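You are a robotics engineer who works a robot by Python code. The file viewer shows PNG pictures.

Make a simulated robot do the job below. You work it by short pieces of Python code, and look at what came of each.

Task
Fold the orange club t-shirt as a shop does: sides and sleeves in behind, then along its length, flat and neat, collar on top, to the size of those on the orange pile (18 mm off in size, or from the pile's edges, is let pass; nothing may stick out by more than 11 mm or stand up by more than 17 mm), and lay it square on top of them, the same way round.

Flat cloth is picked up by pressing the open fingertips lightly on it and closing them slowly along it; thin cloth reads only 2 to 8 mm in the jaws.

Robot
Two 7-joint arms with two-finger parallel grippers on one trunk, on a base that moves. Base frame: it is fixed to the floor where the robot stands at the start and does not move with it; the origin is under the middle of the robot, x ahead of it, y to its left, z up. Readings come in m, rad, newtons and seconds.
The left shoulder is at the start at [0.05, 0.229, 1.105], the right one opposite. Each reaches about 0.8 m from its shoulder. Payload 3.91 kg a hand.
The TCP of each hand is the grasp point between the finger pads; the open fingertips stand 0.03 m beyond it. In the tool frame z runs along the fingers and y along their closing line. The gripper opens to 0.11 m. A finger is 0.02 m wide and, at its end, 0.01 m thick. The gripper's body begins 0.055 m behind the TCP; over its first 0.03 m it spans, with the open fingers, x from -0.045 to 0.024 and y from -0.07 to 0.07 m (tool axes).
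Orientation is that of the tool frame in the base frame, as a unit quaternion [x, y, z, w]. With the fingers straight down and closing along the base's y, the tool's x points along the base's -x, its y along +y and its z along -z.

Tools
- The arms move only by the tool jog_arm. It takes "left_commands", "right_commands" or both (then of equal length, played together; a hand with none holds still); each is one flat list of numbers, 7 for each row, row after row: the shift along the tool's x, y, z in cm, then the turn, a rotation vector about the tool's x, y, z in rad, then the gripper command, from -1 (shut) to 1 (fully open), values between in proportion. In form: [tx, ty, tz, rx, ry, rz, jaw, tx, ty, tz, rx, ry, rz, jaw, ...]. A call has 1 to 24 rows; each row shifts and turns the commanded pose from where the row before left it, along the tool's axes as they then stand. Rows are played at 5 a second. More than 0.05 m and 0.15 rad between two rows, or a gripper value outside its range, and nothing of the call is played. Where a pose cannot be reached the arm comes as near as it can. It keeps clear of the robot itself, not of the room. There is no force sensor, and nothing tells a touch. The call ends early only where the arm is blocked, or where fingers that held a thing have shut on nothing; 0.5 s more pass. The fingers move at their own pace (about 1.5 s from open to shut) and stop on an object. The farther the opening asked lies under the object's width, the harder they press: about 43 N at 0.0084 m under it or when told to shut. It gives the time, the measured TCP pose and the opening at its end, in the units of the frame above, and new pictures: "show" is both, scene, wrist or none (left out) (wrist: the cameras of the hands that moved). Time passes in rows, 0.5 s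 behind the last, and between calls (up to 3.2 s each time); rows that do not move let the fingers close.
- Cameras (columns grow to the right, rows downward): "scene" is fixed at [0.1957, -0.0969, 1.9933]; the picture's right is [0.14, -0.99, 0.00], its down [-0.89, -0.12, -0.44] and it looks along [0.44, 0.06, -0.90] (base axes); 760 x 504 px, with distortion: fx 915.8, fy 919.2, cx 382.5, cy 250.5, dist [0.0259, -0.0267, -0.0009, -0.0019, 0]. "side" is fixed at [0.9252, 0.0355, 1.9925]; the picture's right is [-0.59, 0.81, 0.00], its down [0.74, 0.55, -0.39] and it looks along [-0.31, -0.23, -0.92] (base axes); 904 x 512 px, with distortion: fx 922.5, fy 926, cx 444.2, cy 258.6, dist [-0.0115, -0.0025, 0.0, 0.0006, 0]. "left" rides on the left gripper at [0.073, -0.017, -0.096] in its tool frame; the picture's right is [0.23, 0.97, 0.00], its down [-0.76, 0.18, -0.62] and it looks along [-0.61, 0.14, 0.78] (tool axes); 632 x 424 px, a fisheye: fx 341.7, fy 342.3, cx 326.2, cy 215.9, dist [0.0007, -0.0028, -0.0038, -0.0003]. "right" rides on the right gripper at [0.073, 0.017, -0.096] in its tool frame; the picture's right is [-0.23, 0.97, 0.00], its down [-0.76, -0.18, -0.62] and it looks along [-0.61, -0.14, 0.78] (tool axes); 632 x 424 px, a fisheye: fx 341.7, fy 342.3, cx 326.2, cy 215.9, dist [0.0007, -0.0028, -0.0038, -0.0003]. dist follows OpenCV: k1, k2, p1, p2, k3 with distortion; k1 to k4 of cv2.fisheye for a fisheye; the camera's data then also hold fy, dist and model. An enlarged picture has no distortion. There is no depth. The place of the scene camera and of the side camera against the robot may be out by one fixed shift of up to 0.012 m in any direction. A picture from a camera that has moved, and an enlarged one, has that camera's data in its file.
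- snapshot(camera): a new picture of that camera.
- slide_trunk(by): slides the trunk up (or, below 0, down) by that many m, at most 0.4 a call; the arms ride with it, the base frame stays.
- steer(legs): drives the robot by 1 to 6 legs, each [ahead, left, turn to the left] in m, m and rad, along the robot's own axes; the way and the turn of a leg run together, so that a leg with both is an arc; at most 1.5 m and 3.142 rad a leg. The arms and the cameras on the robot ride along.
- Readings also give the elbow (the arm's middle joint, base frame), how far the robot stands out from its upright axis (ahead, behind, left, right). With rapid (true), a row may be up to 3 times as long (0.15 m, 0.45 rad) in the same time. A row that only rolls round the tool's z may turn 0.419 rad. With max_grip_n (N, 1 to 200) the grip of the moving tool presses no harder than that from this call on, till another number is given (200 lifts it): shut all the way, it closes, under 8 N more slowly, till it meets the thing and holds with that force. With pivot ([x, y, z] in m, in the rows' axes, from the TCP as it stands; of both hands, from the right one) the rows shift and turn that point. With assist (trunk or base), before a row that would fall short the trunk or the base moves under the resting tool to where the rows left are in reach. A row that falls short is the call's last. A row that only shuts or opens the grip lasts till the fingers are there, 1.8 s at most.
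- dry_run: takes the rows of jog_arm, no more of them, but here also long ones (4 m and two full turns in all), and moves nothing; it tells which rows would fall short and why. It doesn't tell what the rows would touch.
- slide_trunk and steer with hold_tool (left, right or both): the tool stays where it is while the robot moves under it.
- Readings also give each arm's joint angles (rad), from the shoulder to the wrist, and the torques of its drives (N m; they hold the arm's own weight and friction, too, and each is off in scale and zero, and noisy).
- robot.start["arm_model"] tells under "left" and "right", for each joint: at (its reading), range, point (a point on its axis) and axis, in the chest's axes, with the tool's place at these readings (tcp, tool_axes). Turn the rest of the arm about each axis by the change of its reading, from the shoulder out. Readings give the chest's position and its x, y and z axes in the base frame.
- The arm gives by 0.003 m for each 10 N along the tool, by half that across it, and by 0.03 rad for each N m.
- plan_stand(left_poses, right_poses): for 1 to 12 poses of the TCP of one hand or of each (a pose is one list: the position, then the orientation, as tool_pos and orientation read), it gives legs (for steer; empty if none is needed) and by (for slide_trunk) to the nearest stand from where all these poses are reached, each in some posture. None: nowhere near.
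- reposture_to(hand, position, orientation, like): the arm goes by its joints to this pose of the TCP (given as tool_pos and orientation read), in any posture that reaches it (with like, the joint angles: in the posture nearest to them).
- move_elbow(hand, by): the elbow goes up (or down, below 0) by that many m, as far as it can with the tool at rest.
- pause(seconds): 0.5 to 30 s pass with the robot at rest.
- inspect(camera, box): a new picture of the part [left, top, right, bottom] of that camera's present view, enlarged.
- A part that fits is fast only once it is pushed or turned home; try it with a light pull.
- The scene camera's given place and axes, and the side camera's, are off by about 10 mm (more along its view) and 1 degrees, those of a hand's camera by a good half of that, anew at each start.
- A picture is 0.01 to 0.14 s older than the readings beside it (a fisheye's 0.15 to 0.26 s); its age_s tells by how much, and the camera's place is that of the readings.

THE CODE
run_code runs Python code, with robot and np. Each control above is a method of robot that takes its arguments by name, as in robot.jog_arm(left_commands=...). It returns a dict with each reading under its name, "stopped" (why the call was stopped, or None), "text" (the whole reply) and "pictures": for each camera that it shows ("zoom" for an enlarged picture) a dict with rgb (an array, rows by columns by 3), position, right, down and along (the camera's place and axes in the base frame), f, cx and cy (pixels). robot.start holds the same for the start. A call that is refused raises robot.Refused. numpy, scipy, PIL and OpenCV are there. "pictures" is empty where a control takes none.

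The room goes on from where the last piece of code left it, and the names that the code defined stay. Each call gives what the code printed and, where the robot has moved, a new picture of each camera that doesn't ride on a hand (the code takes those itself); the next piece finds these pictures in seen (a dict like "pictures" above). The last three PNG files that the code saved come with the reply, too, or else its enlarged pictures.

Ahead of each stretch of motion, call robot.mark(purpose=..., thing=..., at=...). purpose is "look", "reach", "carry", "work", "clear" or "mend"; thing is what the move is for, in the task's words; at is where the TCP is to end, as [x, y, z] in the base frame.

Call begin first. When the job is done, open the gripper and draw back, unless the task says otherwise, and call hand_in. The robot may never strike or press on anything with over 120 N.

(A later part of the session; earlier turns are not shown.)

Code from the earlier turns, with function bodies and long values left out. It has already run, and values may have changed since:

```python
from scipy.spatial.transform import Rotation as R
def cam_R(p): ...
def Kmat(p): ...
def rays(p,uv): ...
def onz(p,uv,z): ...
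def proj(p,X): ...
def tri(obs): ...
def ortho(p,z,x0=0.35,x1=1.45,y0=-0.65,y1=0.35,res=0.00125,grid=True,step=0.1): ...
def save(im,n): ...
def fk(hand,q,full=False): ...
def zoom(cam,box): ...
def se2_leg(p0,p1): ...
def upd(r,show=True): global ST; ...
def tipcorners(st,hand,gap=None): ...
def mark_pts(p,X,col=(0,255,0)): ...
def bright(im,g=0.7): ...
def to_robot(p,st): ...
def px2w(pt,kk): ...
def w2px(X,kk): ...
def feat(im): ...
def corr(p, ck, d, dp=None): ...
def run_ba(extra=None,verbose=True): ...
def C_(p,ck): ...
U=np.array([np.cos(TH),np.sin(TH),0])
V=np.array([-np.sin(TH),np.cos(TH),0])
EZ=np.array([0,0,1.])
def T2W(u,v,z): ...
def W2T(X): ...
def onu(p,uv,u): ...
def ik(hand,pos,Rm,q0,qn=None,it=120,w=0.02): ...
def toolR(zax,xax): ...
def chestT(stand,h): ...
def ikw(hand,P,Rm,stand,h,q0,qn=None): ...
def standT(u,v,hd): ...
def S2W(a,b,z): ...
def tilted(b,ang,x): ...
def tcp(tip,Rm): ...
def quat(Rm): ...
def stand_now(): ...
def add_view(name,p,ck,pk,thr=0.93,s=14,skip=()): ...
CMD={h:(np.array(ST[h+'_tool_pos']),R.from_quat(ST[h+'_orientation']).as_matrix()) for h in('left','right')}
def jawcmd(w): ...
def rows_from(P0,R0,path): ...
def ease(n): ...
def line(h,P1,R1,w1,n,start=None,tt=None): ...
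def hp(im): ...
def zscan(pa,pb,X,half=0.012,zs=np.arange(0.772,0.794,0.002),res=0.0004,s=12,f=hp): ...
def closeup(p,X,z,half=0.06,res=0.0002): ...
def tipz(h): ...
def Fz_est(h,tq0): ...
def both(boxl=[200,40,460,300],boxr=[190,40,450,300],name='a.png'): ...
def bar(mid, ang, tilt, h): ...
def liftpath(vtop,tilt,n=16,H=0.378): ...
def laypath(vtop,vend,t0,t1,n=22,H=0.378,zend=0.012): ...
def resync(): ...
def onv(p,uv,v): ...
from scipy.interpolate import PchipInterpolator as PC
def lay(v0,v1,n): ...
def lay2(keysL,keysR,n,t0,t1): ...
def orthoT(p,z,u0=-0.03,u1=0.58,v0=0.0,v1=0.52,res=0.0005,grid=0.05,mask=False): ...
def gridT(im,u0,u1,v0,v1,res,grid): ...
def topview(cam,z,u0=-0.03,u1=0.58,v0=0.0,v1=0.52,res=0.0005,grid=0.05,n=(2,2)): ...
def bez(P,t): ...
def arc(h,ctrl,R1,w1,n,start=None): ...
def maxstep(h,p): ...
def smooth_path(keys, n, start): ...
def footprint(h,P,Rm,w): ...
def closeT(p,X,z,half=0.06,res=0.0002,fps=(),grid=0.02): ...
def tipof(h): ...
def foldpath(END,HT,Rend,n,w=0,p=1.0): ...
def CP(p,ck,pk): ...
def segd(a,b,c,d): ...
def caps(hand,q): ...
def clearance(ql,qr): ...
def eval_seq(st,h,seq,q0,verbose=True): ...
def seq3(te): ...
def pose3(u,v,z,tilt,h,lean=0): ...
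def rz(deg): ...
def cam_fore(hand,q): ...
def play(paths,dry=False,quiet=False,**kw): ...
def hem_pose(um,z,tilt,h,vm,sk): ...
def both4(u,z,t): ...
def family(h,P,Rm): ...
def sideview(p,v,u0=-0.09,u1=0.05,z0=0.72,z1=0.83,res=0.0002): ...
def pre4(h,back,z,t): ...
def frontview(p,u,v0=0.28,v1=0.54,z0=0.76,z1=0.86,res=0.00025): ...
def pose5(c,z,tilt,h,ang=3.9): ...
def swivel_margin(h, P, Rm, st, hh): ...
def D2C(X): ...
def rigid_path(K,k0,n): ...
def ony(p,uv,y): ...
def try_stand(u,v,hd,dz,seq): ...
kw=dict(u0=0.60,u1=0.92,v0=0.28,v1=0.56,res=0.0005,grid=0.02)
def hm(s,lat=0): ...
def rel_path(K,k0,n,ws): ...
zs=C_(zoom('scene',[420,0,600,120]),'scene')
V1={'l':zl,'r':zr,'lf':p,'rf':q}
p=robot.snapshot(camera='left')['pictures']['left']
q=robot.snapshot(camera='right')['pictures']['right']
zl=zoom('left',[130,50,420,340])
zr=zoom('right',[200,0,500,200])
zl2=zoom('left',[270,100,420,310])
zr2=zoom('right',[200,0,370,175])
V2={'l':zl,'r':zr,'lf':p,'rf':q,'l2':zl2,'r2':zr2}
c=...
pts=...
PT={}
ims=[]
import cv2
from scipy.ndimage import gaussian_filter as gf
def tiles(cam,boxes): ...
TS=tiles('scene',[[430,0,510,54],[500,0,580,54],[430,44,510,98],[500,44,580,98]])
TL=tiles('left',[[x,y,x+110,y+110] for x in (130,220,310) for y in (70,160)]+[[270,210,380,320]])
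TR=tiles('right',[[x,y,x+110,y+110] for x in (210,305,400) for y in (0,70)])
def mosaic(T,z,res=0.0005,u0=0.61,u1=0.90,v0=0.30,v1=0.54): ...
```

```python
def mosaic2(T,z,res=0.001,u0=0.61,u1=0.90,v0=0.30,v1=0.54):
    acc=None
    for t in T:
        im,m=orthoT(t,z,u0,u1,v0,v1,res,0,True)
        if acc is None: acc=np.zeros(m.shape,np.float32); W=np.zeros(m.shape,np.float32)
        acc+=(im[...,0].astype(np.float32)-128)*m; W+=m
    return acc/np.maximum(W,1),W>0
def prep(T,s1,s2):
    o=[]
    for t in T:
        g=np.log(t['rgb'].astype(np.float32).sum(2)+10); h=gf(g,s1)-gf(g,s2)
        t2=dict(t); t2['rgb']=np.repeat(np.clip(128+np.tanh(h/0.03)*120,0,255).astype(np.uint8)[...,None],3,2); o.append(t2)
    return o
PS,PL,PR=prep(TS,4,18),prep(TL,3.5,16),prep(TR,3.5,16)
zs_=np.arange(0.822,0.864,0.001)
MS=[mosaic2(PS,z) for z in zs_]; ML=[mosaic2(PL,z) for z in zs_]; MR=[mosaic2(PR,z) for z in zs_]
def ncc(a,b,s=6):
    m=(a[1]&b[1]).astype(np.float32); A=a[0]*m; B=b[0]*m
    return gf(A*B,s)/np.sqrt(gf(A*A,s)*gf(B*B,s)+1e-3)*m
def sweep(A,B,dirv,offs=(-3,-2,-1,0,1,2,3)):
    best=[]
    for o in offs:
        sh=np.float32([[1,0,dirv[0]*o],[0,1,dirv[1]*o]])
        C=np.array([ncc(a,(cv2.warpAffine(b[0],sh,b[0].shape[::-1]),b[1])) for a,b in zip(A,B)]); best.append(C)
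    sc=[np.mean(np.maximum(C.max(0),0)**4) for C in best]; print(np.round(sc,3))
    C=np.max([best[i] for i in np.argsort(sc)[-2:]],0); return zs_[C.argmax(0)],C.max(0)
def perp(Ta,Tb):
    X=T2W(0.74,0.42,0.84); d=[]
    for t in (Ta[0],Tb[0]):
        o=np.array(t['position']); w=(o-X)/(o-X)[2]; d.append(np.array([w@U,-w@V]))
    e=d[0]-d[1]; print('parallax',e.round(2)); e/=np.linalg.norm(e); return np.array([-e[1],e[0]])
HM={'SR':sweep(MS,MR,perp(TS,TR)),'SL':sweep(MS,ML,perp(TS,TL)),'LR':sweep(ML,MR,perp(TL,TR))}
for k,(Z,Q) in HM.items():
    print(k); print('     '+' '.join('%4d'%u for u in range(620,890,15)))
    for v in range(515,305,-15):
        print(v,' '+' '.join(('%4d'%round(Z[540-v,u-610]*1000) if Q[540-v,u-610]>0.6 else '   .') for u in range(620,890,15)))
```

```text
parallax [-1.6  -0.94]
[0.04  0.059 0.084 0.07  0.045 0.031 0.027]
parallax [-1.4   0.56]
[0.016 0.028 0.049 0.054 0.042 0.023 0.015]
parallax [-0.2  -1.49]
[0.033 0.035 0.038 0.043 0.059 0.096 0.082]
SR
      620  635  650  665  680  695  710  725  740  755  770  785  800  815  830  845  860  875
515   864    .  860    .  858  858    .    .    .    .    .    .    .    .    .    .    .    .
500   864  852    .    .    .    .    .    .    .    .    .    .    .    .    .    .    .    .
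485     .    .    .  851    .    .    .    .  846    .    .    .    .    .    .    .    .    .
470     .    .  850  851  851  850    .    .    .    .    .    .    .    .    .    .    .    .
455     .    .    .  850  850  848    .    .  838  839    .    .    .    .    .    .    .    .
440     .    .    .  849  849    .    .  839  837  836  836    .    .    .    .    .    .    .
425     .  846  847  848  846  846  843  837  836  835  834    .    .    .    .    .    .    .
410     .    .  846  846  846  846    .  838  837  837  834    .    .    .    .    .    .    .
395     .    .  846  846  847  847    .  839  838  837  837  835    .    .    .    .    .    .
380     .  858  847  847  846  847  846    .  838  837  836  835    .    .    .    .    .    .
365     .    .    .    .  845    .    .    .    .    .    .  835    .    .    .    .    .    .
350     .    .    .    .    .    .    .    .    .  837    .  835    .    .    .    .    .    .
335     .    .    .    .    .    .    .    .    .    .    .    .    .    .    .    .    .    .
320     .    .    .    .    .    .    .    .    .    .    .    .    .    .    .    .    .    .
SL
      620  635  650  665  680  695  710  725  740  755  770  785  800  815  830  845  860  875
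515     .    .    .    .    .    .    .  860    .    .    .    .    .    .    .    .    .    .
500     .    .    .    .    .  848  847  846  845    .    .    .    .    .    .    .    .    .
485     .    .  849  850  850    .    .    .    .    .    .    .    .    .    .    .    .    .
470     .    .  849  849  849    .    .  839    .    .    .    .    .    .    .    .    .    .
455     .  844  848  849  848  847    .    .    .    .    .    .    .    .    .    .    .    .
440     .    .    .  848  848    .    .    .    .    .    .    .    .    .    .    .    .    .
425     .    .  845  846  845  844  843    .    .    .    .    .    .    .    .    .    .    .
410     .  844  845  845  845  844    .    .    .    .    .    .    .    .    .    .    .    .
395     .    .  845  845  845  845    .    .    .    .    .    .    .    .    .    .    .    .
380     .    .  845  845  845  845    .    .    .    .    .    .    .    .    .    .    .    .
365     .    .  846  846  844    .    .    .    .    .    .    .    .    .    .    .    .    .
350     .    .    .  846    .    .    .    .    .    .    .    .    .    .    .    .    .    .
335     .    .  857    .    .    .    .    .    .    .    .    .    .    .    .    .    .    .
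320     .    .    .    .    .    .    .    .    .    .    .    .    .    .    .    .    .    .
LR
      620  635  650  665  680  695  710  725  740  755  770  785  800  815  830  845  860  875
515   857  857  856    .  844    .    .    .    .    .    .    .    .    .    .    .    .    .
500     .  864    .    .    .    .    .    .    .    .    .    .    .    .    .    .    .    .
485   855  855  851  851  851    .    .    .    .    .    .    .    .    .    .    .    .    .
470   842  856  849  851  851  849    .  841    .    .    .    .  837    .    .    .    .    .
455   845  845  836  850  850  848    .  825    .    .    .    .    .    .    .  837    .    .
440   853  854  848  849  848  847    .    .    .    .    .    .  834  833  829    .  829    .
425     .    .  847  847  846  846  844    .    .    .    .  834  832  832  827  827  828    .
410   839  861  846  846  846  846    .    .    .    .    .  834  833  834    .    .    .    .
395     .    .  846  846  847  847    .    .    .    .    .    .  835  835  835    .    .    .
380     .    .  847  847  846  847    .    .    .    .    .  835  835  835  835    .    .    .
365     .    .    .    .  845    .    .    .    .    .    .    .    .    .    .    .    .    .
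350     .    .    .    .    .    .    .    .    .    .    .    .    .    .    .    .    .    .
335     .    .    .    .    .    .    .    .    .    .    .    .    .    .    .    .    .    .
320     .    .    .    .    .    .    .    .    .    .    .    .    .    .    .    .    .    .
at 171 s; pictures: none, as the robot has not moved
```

```python
def pose6(u,v,z,tilt,h,lean,ang=5.0):
    a=np.radians(ang); up=np.cos(a)*U+np.sin(a)*V; vp=np.cross(EZ,up); x=vp if h=='left' else -vp
    Rm=tilted(up,tilt,x); Rm=R.from_rotvec(Rm[:,1]*np.radians(lean)*(1 if h=='left' else -1)).as_matrix()@Rm
    return tcp(T2W(u,v,z),Rm),Rm
def kpath(h,K,n,ws):
    X=np.array(K,float)
    ds=np.linalg.norm(np.diff(X[:,:3],axis=0),axis=1)+0.15*np.radians(np.hypot(np.diff(X[:,3]),np.diff(X[:,4])))+1e-5; s=np.r_[0,np.cumsum(ds)]; f=PC(s/s[-1],X)
    t=np.arange(1,n+1)/n; tt=np.clip(0.65*(t*t*(3-2*t))+0.35*t,0,1)
    if np.isscalar(ws): ws=[ws]*n
    return [(*pose6(x[0],x[1],x[2],x[3],h,x[4],x[5]),w) for x,w in zip(f(tt),ws)]
kL0=(*W2T(tipof('left'))[0],-20,18,4.2); kR0=(*W2T(tipof('right'))[0],-20,28,4.2)
print(kL0,kR0, np.abs(pose6(*kL0[:4],'left',18,4.2)[0]-CMD['left'][0]).max())
for lean in (8,12,16):
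    pL=kpath('left',[kL0,(0.845,0.484,0.875,-4,lean,8),(0.845,0.484,0.832,-2,lean,8)],9,0.02)
    pL+=kpath('left',[(0.845,0.484,0.832,-2,lean,8),(0.83,0.484,0.885,-2,lean,8),(0.68,0.475,0.89,0,lean,6),(0.655,0.472,0.865,0,lean,6),(0.655,0.472,0.832,0,lean,6)],14,0.015)
    pR=kpath('right',[kR0,(0.70,0.342,0.92,-4,lean+8,6),(0.675,0.340,0.87,0,lean+8,6),(0.675,0.340,0.832,0,lean+8,6)],23,0.015)
    print(lean); r=play({'left':pL,'right':pR},dry=True)
```

```text
(np.float64(0.8447822725101518), np.float64(0.5069567532830365), np.float64(0.9499999999999998), -20, 18, 4.2) (np.float64(0.8557972973581478), np.float64(0.356960655908478), np.float64(0.9499999999999998), -20, 28, 4.2) 4.163336342344337e-17
8
right hand would fall short: row 11, 13, 14, 15, 16, 17, 18, 19, 20, 21, 22 (row 11: the arm would meet the robot's body; short by 0.007 m and 0.017 rad; no clear posture reaches the last pose from here; it does with the base 0.071 m ahead and 0.071 to the left; it does with the tool turned by [0.384, 0.349, 0.105] rad about the base axes; with assist the robot looks for a place from which the rows are in reach)
12
right hand would fall short: row 13, 14, 15, 16, 17, 18, 19, 20, 21 (row 13: joint 2 at its end (1 is at the shoulder); short by 0.007 m and 0.017 rad; no clear posture reaches the last pose from here; it does with the base 0.071 m ahead and 0.071 to the left; it does with the tool turned by [0.384, 0.332, 0.122] rad about the base axes; with assist the robot looks for a place from which the rows are in reach)
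16
right hand would fall short: row 14, 15, 16, 17, 18, 19, 20, 21 (row 14: joint 2 at its end (1 is at the shoulder); short by 0.011 m and 0.017 rad; no clear posture reaches the last pose from here; it does with the base 0.071 m ahead and 0.071 to the left; it does with the tool turned by [0.017, 0.471, 0.209] rad about the base axes; with assist the robot looks for a place from which the rows are in reach)
at 171 s; pictures: scene, side
```

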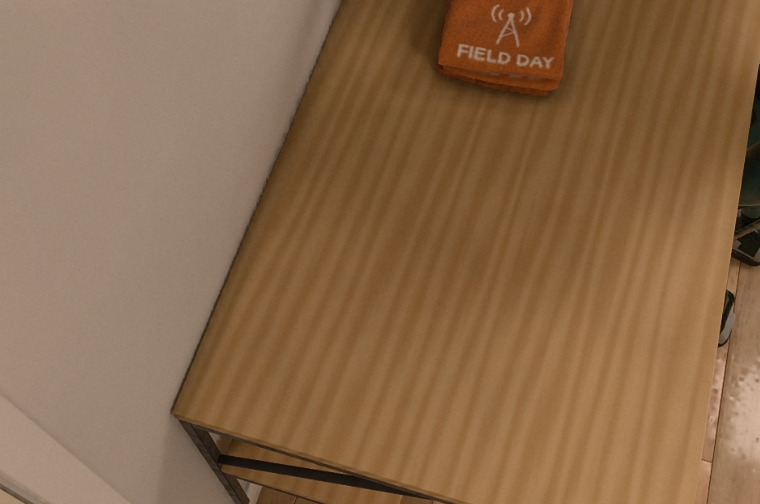

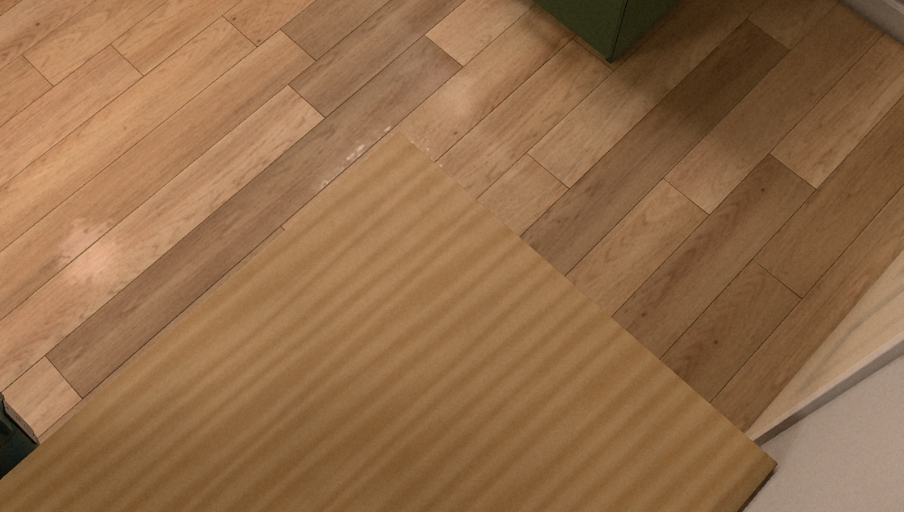

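```python
kc=(0.845,0.484,0.831,-2,8,8)
pL=kpath('left',[kL0,(0.845,0.485,0.875,-4,9,8),kc],9,[0.045,0.035,0.025]+[0.02]*6)
r=play({'left':pL},dry=True)
robot.mark(purpose='work',thing='pat the collar of the orange club t-shirt flat',at=[float(x) for x in pL[-1][0]])
r=play({'left':pL}); print(r['stopped'])
zl=zoom('left',[200,60,460,320]); zr=zoom('right',[200,0,400,200])
save(bright(np.hstack([zl['rgb'],zr['rgb']])),'c.png')
```

```text
every row is in reach
left pos [1.3157, -0.1009, 0.8623] err mm [0.4 0.2 1.6] rot [0.003 0.001 0.002] gap 0.02 tq [16.48, -2.49, 2.1, -1.75, 0.04, -0.26, -0.41]
chest z 1.1937 qL [1.365, 0.269, -1.695, 0.841, 1.395, -1.26, -2.112] qR [1.185, 0.143, -1.299, 1.562, 0.932, -1.229, 1.101]
None
at 174 s; pictures: scene, side, c.png
```

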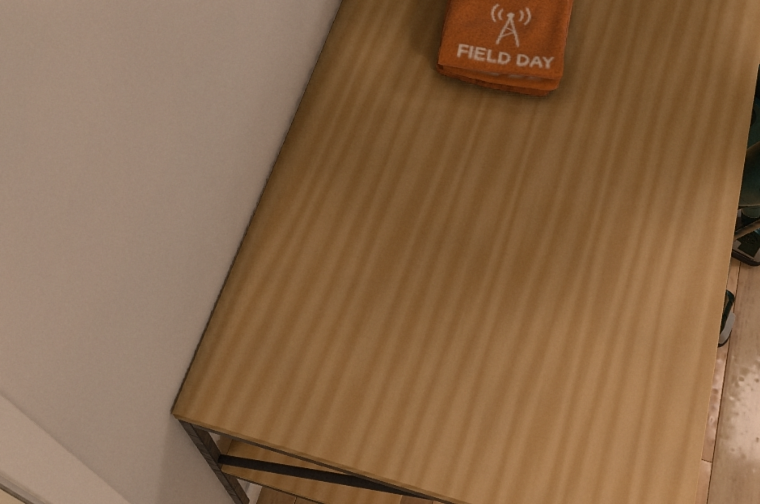

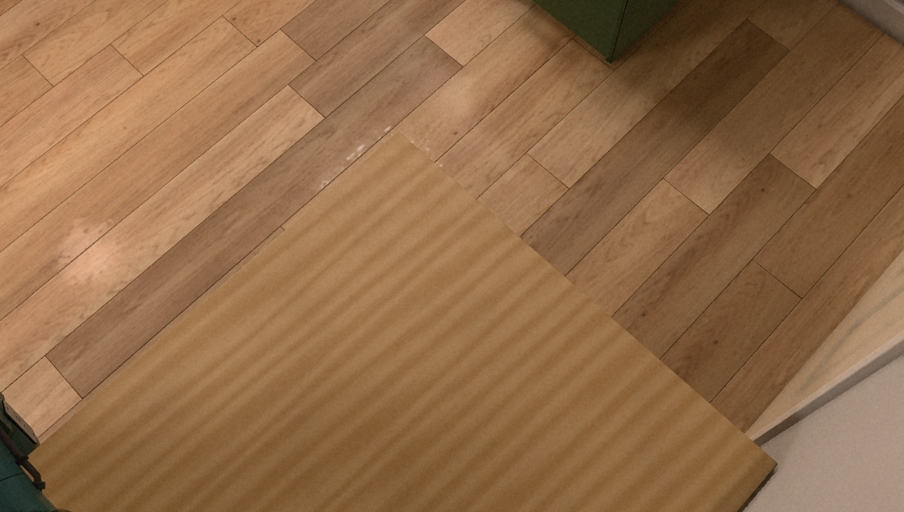

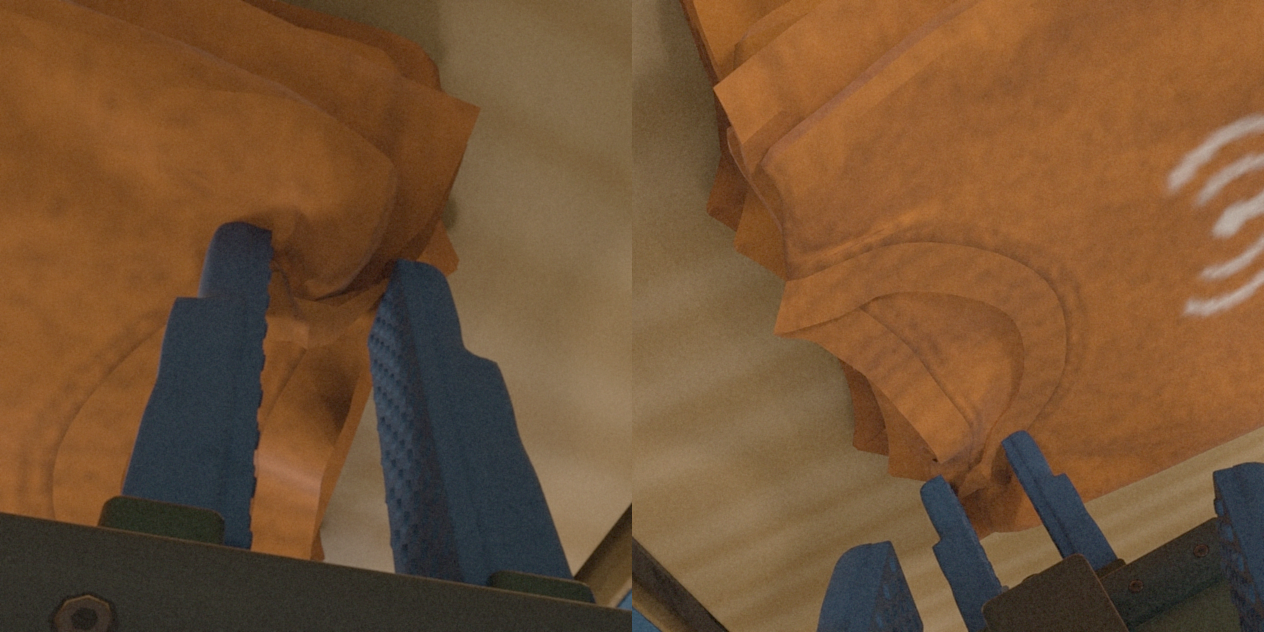

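```python
kh=(0.657,0.468,0.872,0,8,6)
pL=kpath('left',[kc,(0.843,0.484,0.865,-2,8,8),(0.80,0.48,0.89,-1,8,7),(0.69,0.471,0.89,0,8,6),kh],11,[0.02]*4+[0.015]*7)
r=play({'left':pL},dry=True)
robot.mark(purpose='reach',thing='fold end of the orange club t-shirt',at=[float(x) for x in pL[-1][0]])
r=play({'left':pL}); print(r['stopped'])
zr2b=zoom('right',[200,0,370,175])
save(bright(np.hstack([V2['r2']['rgb'],zr2b['rgb']])),'c.png')
p=robot.snapshot(camera='left')['pictures']['left']; q=robot.snapshot(camera='right')['pictures']['right']
save(bright(np.hstack([p['rgb'],q['rgb']])),'hands.png')
```

```text
every row is in reach
left pos [1.1257, -0.0897, 0.9022] err mm [-0.   0.4  0.5] rot [0.003 0.001 0.003] gap 0.0167 tq [15.13, -1.27, 4.73, -1.42, -0.14, -0.31, -0.36]
chest z 1.1937 qL [1.457, 0.862, -1.73, 1.339, 1.438, -1.225, -2.253] qR [1.183, 0.145, -1.299, 1.562, 0.932, -1.229, 1.101]
None
at 176 s; pictures: scene, side, c.png, hands.png
```

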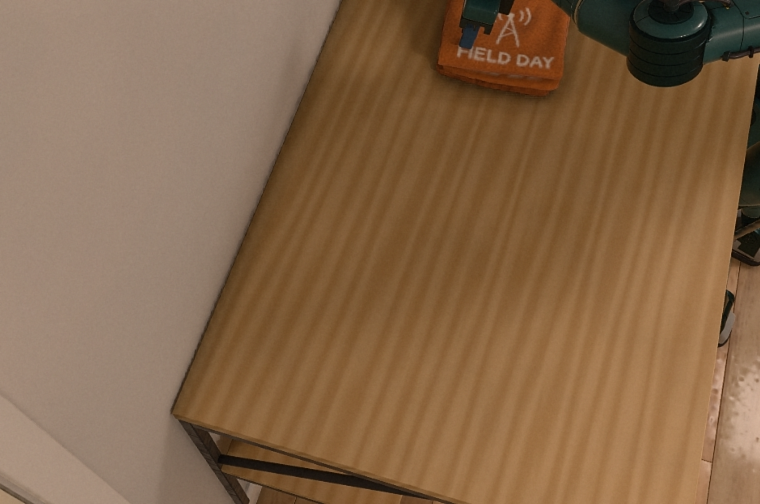

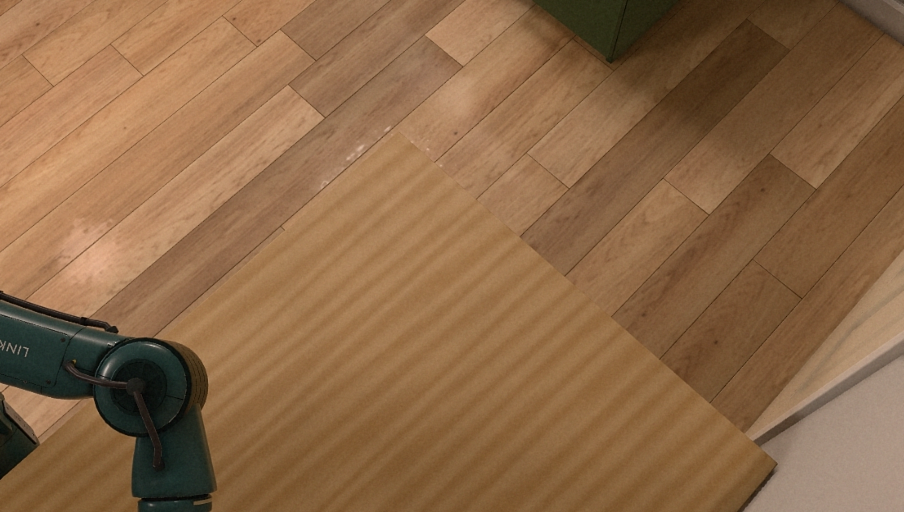

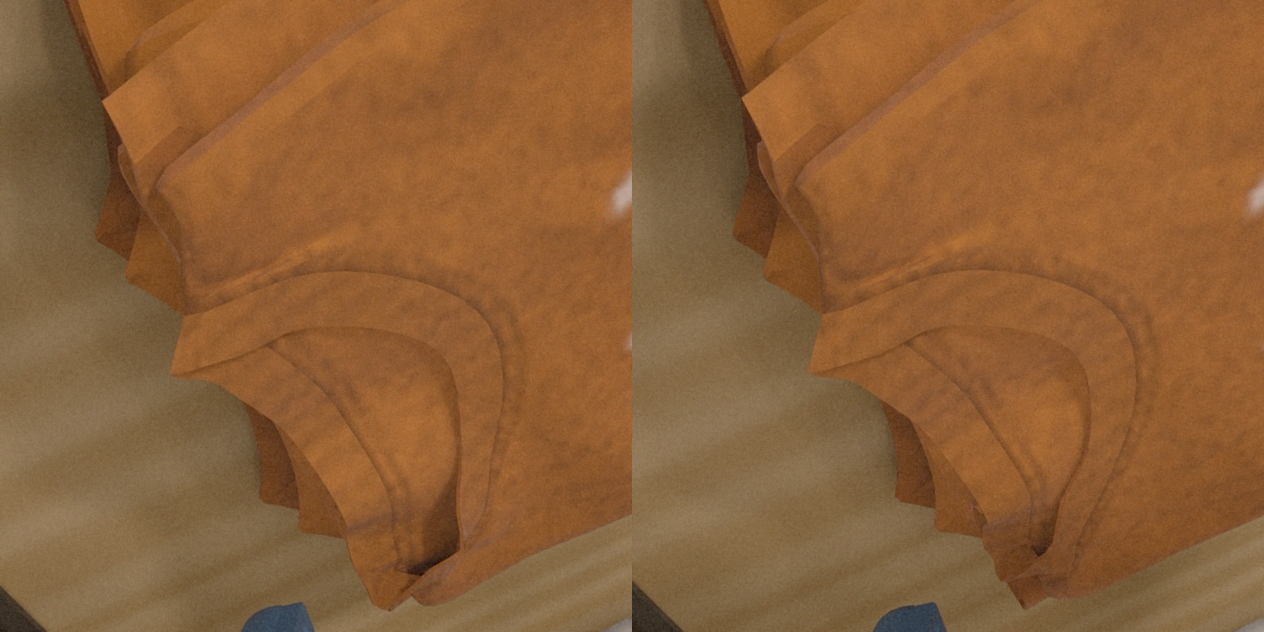

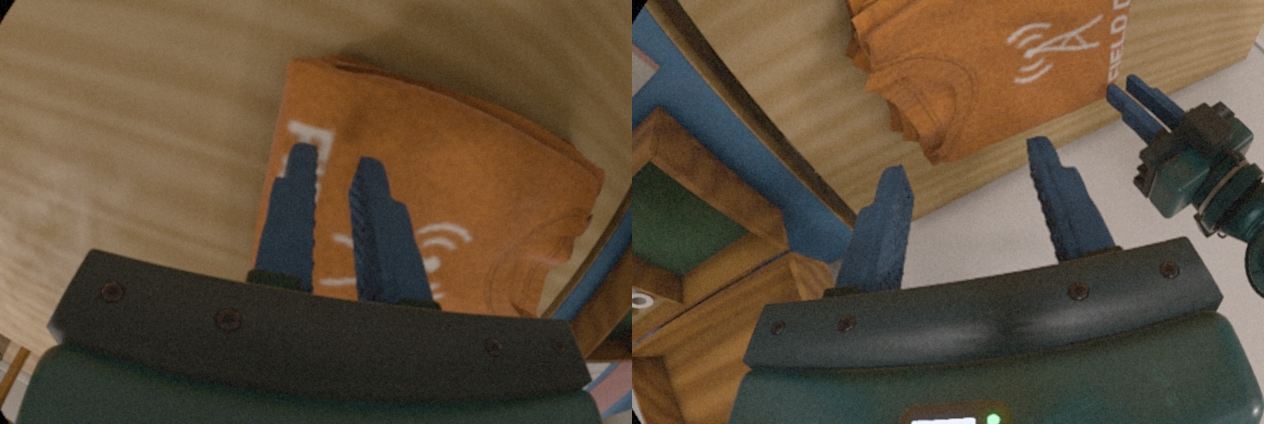

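```python
kp=(0.655,0.470,0.831,0,6,6)
pL=kpath('left',[kh,kp],5,0.015)
robot.mark(purpose='work',thing='pat the fold of the orange club t-shirt flat',at=[float(x) for x in pL[-1][0]])
r=play({'left':pL}); print(r['stopped'])
zl=zoom('left',[200,30,460,290]); zr=zoom('right',[380,0,560,150])
save(bright(np.hstack([zl['rgb'],zr['rgb']])),'c.png')
save(bright(zoom('scene',[420,0,600,120])['rgb']),'sc.png')
```

```text
left pos [1.1254, -0.0867, 0.864] err mm [1.3 0.1 3.2] rot [ 0.003 -0.004  0.001] gap 0.0127 tq [11.99, -1.44, 2.58, -1.39, -0.21, -0.39, -0.3]
chest z 1.1939 qL [1.377, 0.812, -1.721, 1.229, 1.459, -1.175, -2.311] qR [1.183, 0.145, -1.3, 1.562, 0.932, -1.227, 1.101]
None
at 178 s; pictures: scene, side, c.png, sc.png
```

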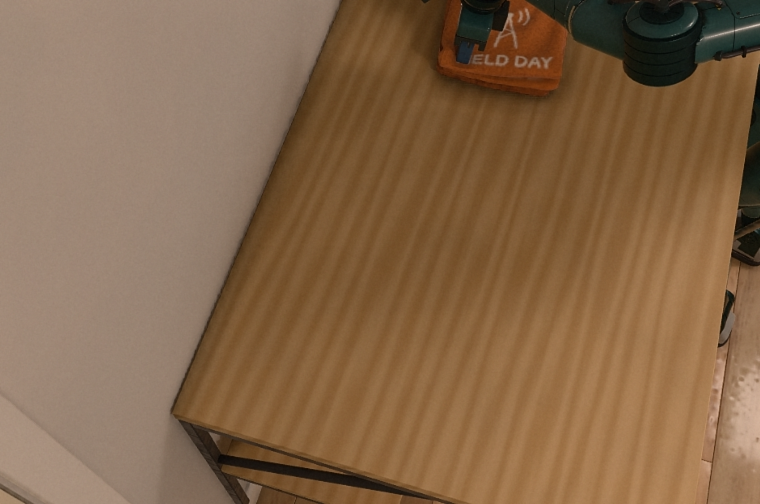

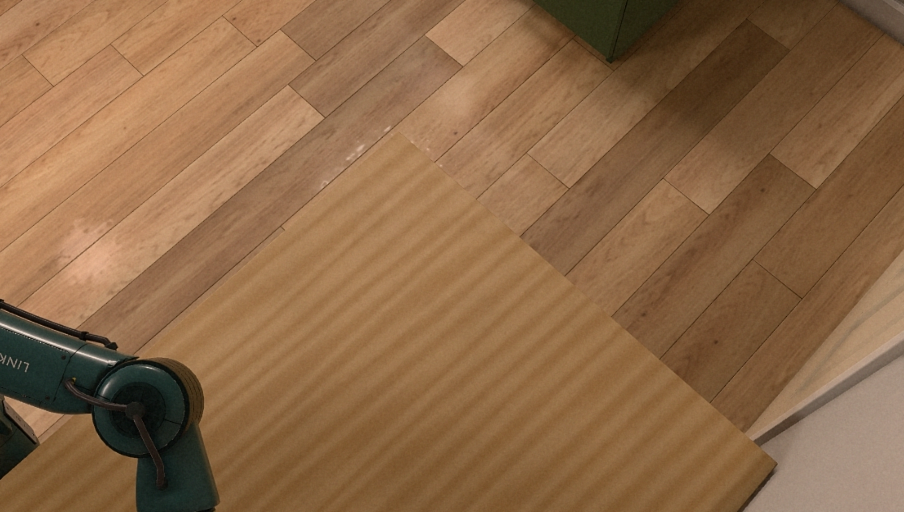

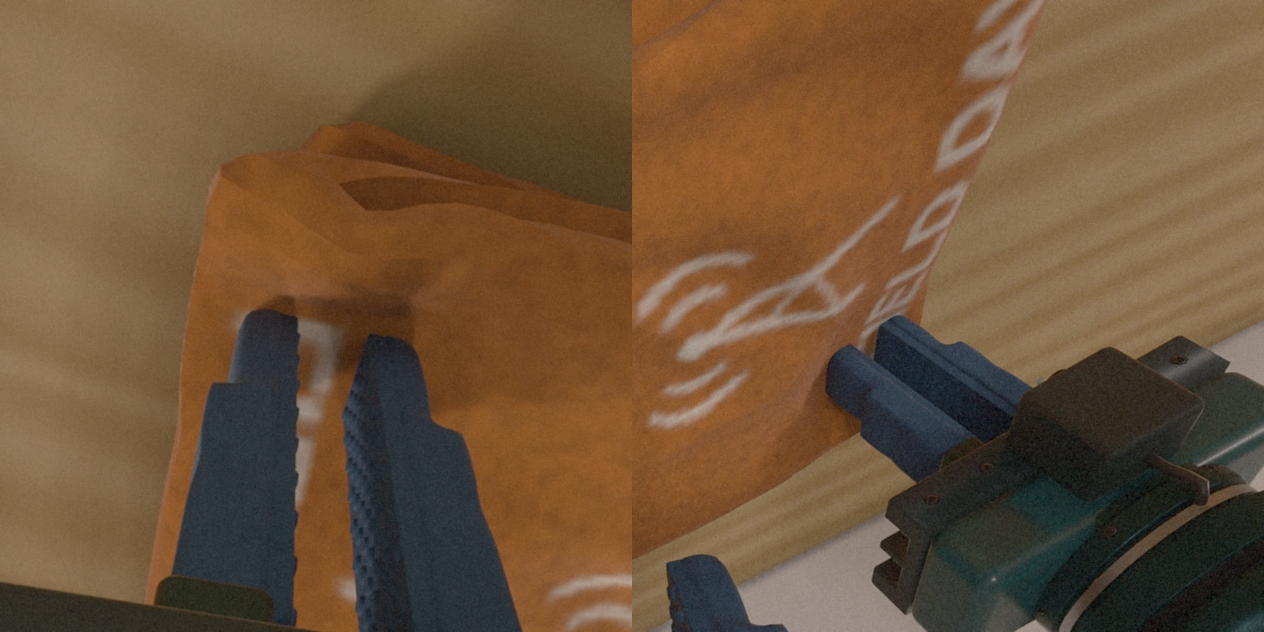

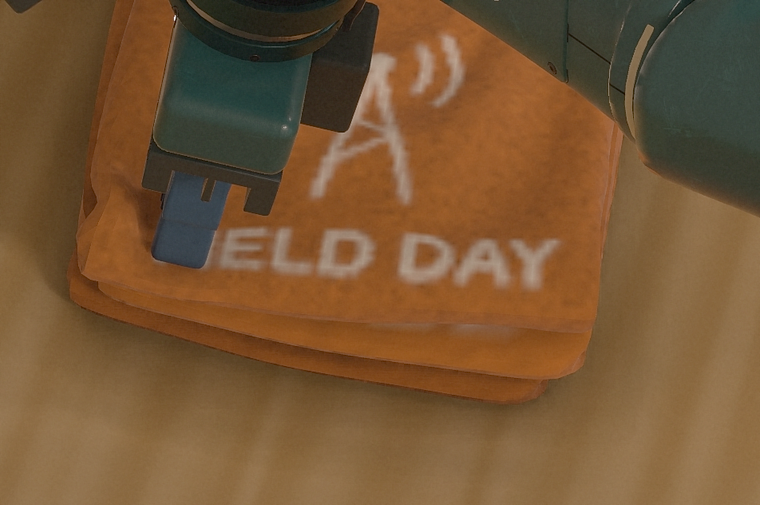

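```python
kh2=(0.672,0.348,0.872,0,6,6)
pL=kpath('left',[kp,(0.655,0.468,0.862,0,6,6),(0.660,0.43,0.882,0,6,6),(0.669,0.37,0.882,0,6,6),kh2],9,0.015)
r=play({'left':pL},dry=True)
r2=play({'left':pL+kpath('left',[kh2,(0.672,0.345,0.832,0,6,6)],4,0.015)},dry=True)
```

```text
every row is in reach
every row is in reach
at 178 s; pictures: scene, side
```

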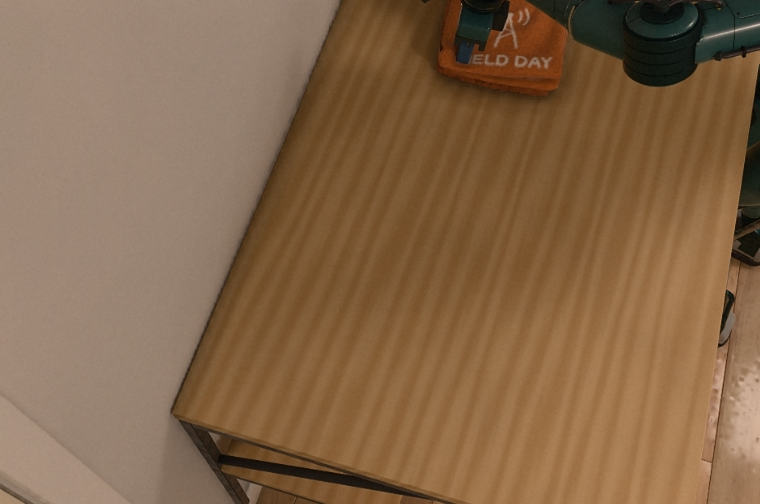

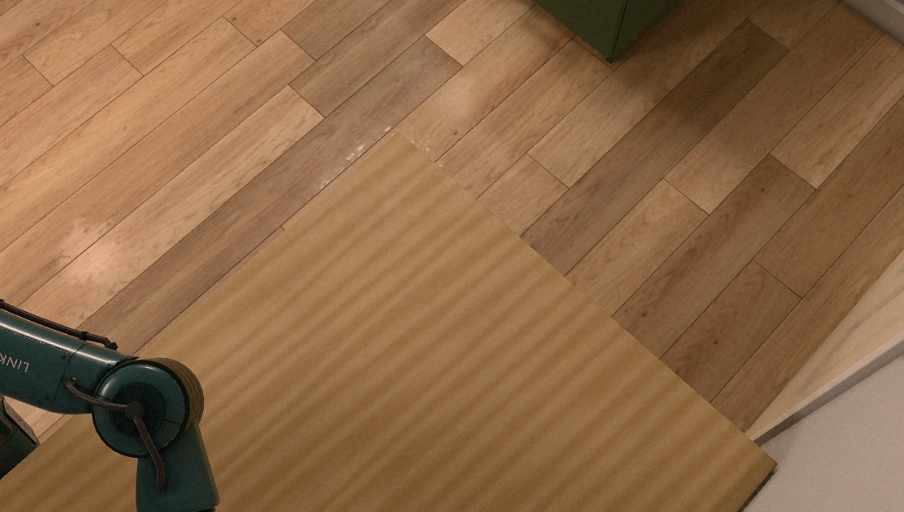

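```python
robot.mark(purpose='reach',thing='near part of the fold of the orange club t-shirt',at=[float(x) for x in pL[-1][0]])
r=play({'left':pL}); print(r['stopped'])
p=robot.snapshot(camera='left')['pictures']['left']; q=robot.snapshot(camera='right')['pictures']['right']
save(bright(np.hstack([p['rgb'],q['rgb']])),'hands.png')
save(bright(zoom('scene',[420,0,600,120])['rgb']),'sc.png')
def heightmap(TS,TL,TR,thr=0.6,pairs=('SR','SL','LR')):
    PS,PL,PR=prep(TS,4,18),prep(TL,3.5,16),prep(TR,3.5,16)
    M={'S':[mosaic2(PS,z) for z in zs_],'L':[mosaic2(PL,z) for z in zs_],'R':[mosaic2(PR,z) for z in zs_]}; T={'S':TS,'L':TL,'R':TR}; H={}
    for k in pairs:
        Z,Q=H[k]=sweep(M[k[0]],M[k[1]],perp(T[k[0]],T[k[1]]))
        print(k); print('     '+' '.join('%4d'%u for u in range(620,890,15)))
        for v in range(515,305,-15):
            print(v,' '+' '.join(('%4d'%round(Z[540-v,u-610]*1000) if Q[540-v,u-610]>thr else '   .') for u in range(620,890,15)))
    return H
TS=tiles('scene',[[430,0,510,54],[500,0,580,54],[430,44,510,98],[500,44,580,98]])
TR=tiles('right',[[x,y,x+110,y+110] for x in (210,305,400) for y in (0,70)])
H2=heightmap(TS,TL,TR,pairs=('SR',))
```

```text
left pos [1.1242, -0.2094, 0.9016] err mm [ 0.7  0.6 -0.2] rot [ 0.     0.002 -0.001] gap 0.0157 tq [11.49, -1.1, 4.79, 0.04, -0.11, -0.19, -0.26]
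chest z 1.1939 qL [1.443, 1.063, -1.745, 1.864, 1.323, -1.281, -1.922] qR [1.183, 0.145, -1.299, 1.562, 0.932, -1.229, 1.101]
None
parallax [-1.61 -0.94]
[0.031 0.041 0.062 0.069 0.052 0.033 0.027]
SR
      620  635  650  665  680  695  710  725  740  755  770  785  800  815  830  845  860  875
515   864    .    .  835  858  857    .    .    .    .    .    .    .    .    .    .    .    .
500   864  852    .    .    .    .    .    .    .    .    .    .    .    .    .    .    .    .
485     .    .    .    .    .    .    .    .    .    .    .    .    .    .    .    .    .    .
470     .    .  843  841    .    .  844    .    .    .    .    .    .    .    .    .    .    .
455     .    .    .    .    .    .    .    .  839  839    .    .    .    .    .    .    .    .
440     .    .  845  845  846  847    .    .  837  836  836    .    .    .    .    .    .    .
425     .  843  844  844  845  846  843  837  836  835  835    .    .    .    .    .    .    .
410     .  843  844  845  845  846    .  838  836  837    .    .    .    .    .    .    .    .
395     .    .    .  845  846  847    .  839  838  838  837  835    .    .    .    .    .    .
380     .    .    .  846  846  846  846    .  839  837  836    .    .    .    .    .    .    .
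365     .    .    .    .  845  845    .    .    .    .    .    .    .    .    .    .    .    .
350     .    .    .    .    .    .    .    .    .    .    .    .    .    .    .    .    .    .
335     .    .    .    .    .    .    .    .    .    .    .    .    .    .    .    .    .    .
320     .    .    .    .    .    .    .    .    .    .    .    .    .    .    .    .    .    .
at 181 s; pictures: scene, side, hands.png, sc.png
```

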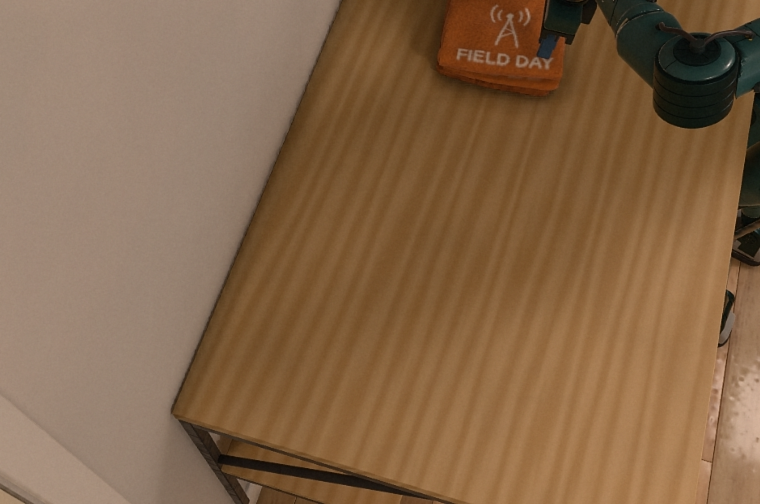

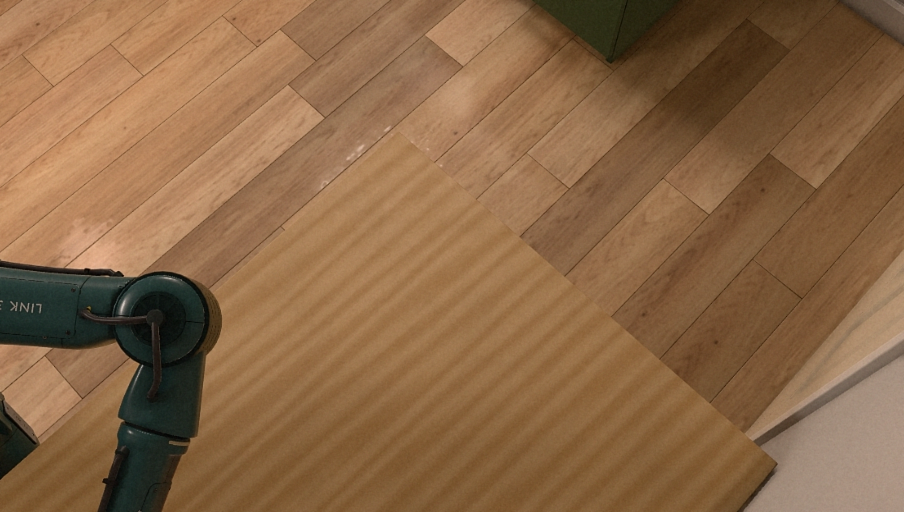

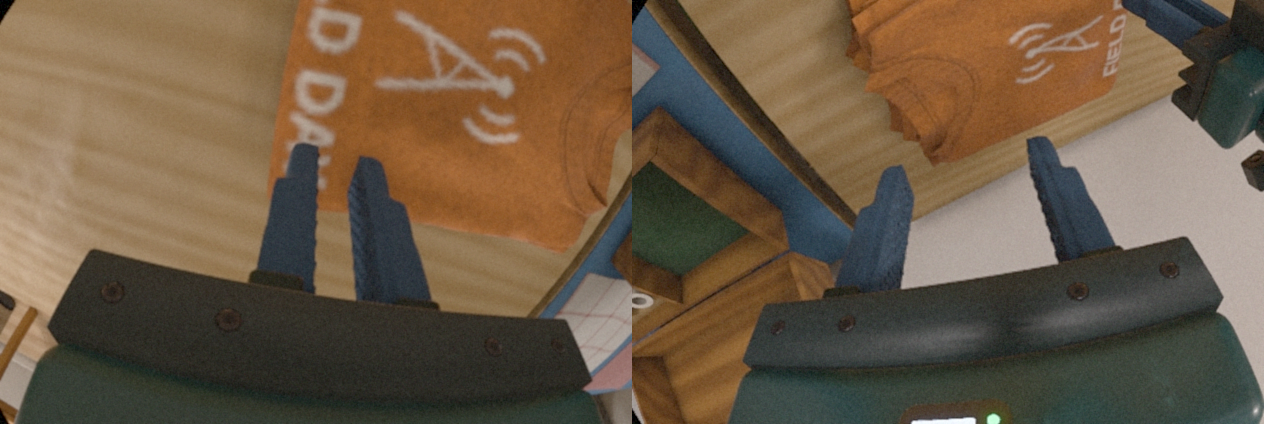

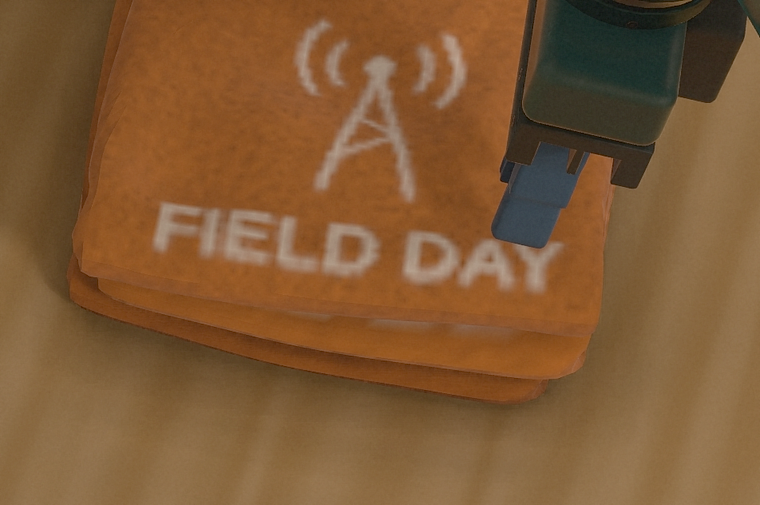

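```python
kp2=(0.673,0.340,0.831,0,6,6)
pL=kpath('left',[kh2,kp2],5,0.015)
robot.mark(purpose='work',thing='pat the fold of the orange club t-shirt flat',at=[float(x) for x in pL[-1][0]])
r=play({'left':pL}); print(r['stopped'])
save(bright(zoom('scene',[420,0,600,120])['rgb']),'sc.png')
# plan the way out: left rises over the pile's far half, right draws back and opens
kL1=(0.72,0.40,1.0,0,10,6)
pL=kpath('left',[kp2,(0.673,0.341,0.87,0,6,6),(0.69,0.365,0.94,0,8,6),kL1],11,[0.015,0.015,0.02,0.03,0.045,0.06,0.075,0.09,0.105,0.11,0.11])
r=play({'left':pL},dry=True)
```

```text
left pos [1.124, -0.2168, 0.8625] err mm [0.7 1.2 1.7] rot [0.003 0.002 0.   ] gap 0.0149 tq [9.2, -1.02, 3.38, 0.5, 0.26, -0.25, -0.44]
chest z 1.1936 qL [1.388, 1.038, -1.803, 1.843, 1.257, -1.19, -1.883] qR [1.185, 0.145, -1.299, 1.562, 0.932, -1.229, 1.101]
None
every row is in reach
at 182 s; pictures: scene, side, sc.png
```

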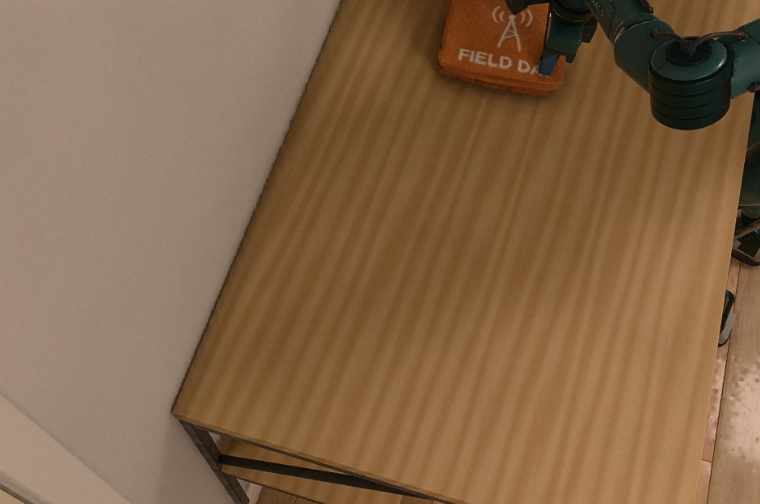

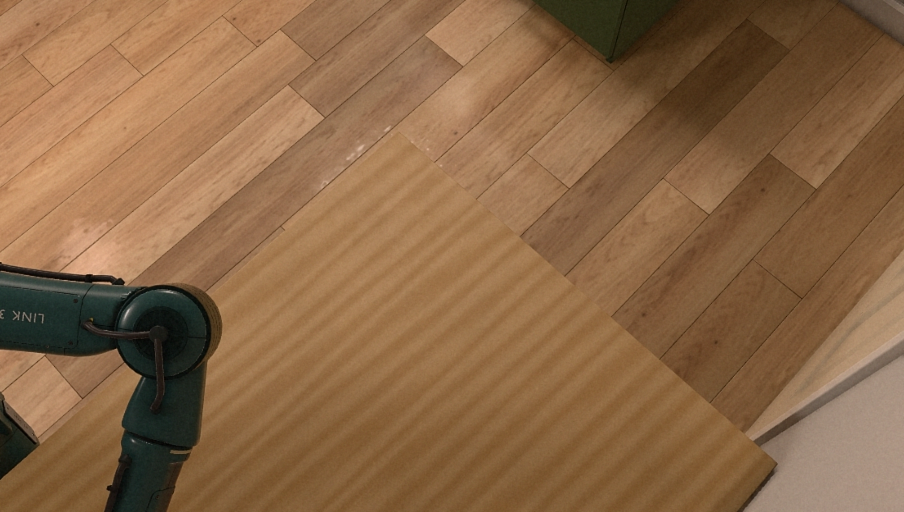

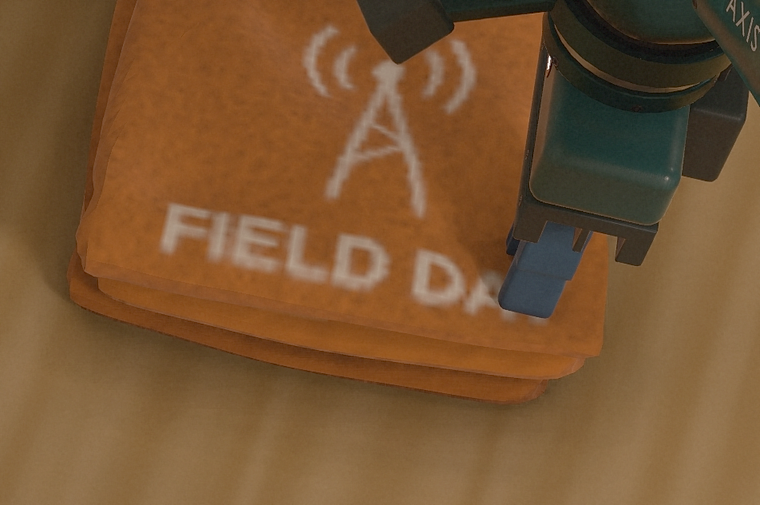

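```python
kL1=(0.70,0.40,1.01,0,14,6)
pL=kpath('left',[kp2,(0.673,0.341,0.87,0,6,6),(0.683,0.365,0.945,0,10,6),kL1],11,[0.015,0.015,0.02,0.03,0.045,0.06,0.075,0.09,0.105,0.11,0.11])
r=play({'left':pL},dry=True)
robot.mark(purpose='clear',thing='orange club t-shirt',at=[float(x) for x in pL[-1][0]])
r=play({'left':pL}); print(r['stopped'])
p=robot.snapshot(camera='left')['pictures']['left']; q=robot.snapshot(camera='right')['pictures']['right']
save(bright(np.hstack([p['rgb'],q['rgb']])),'hands.png')
zs=C_(zoom('scene',[420,0,600,120]),'scene'); save(bright(zs['rgb']),'sc.png')
```

```text
every row is in reach
left pos [1.1588, -0.166, 1.0392] err mm [0.3 0.6 0.1] rot [-0.003 -0.001  0.001] gap 0.1096 tq [12.48, -1.98, 5.46, -1.12, -0.31, -0.15, -0.36]
chest z 1.1947 qL [1.681, 0.977, -1.62, 1.805, 1.415, -1.506, -1.943] qR [1.183, 0.145, -1.3, 1.562, 0.93, -1.227, 1.101]
None
at 185 s; pictures: scene, side, hands.png, sc.png
```

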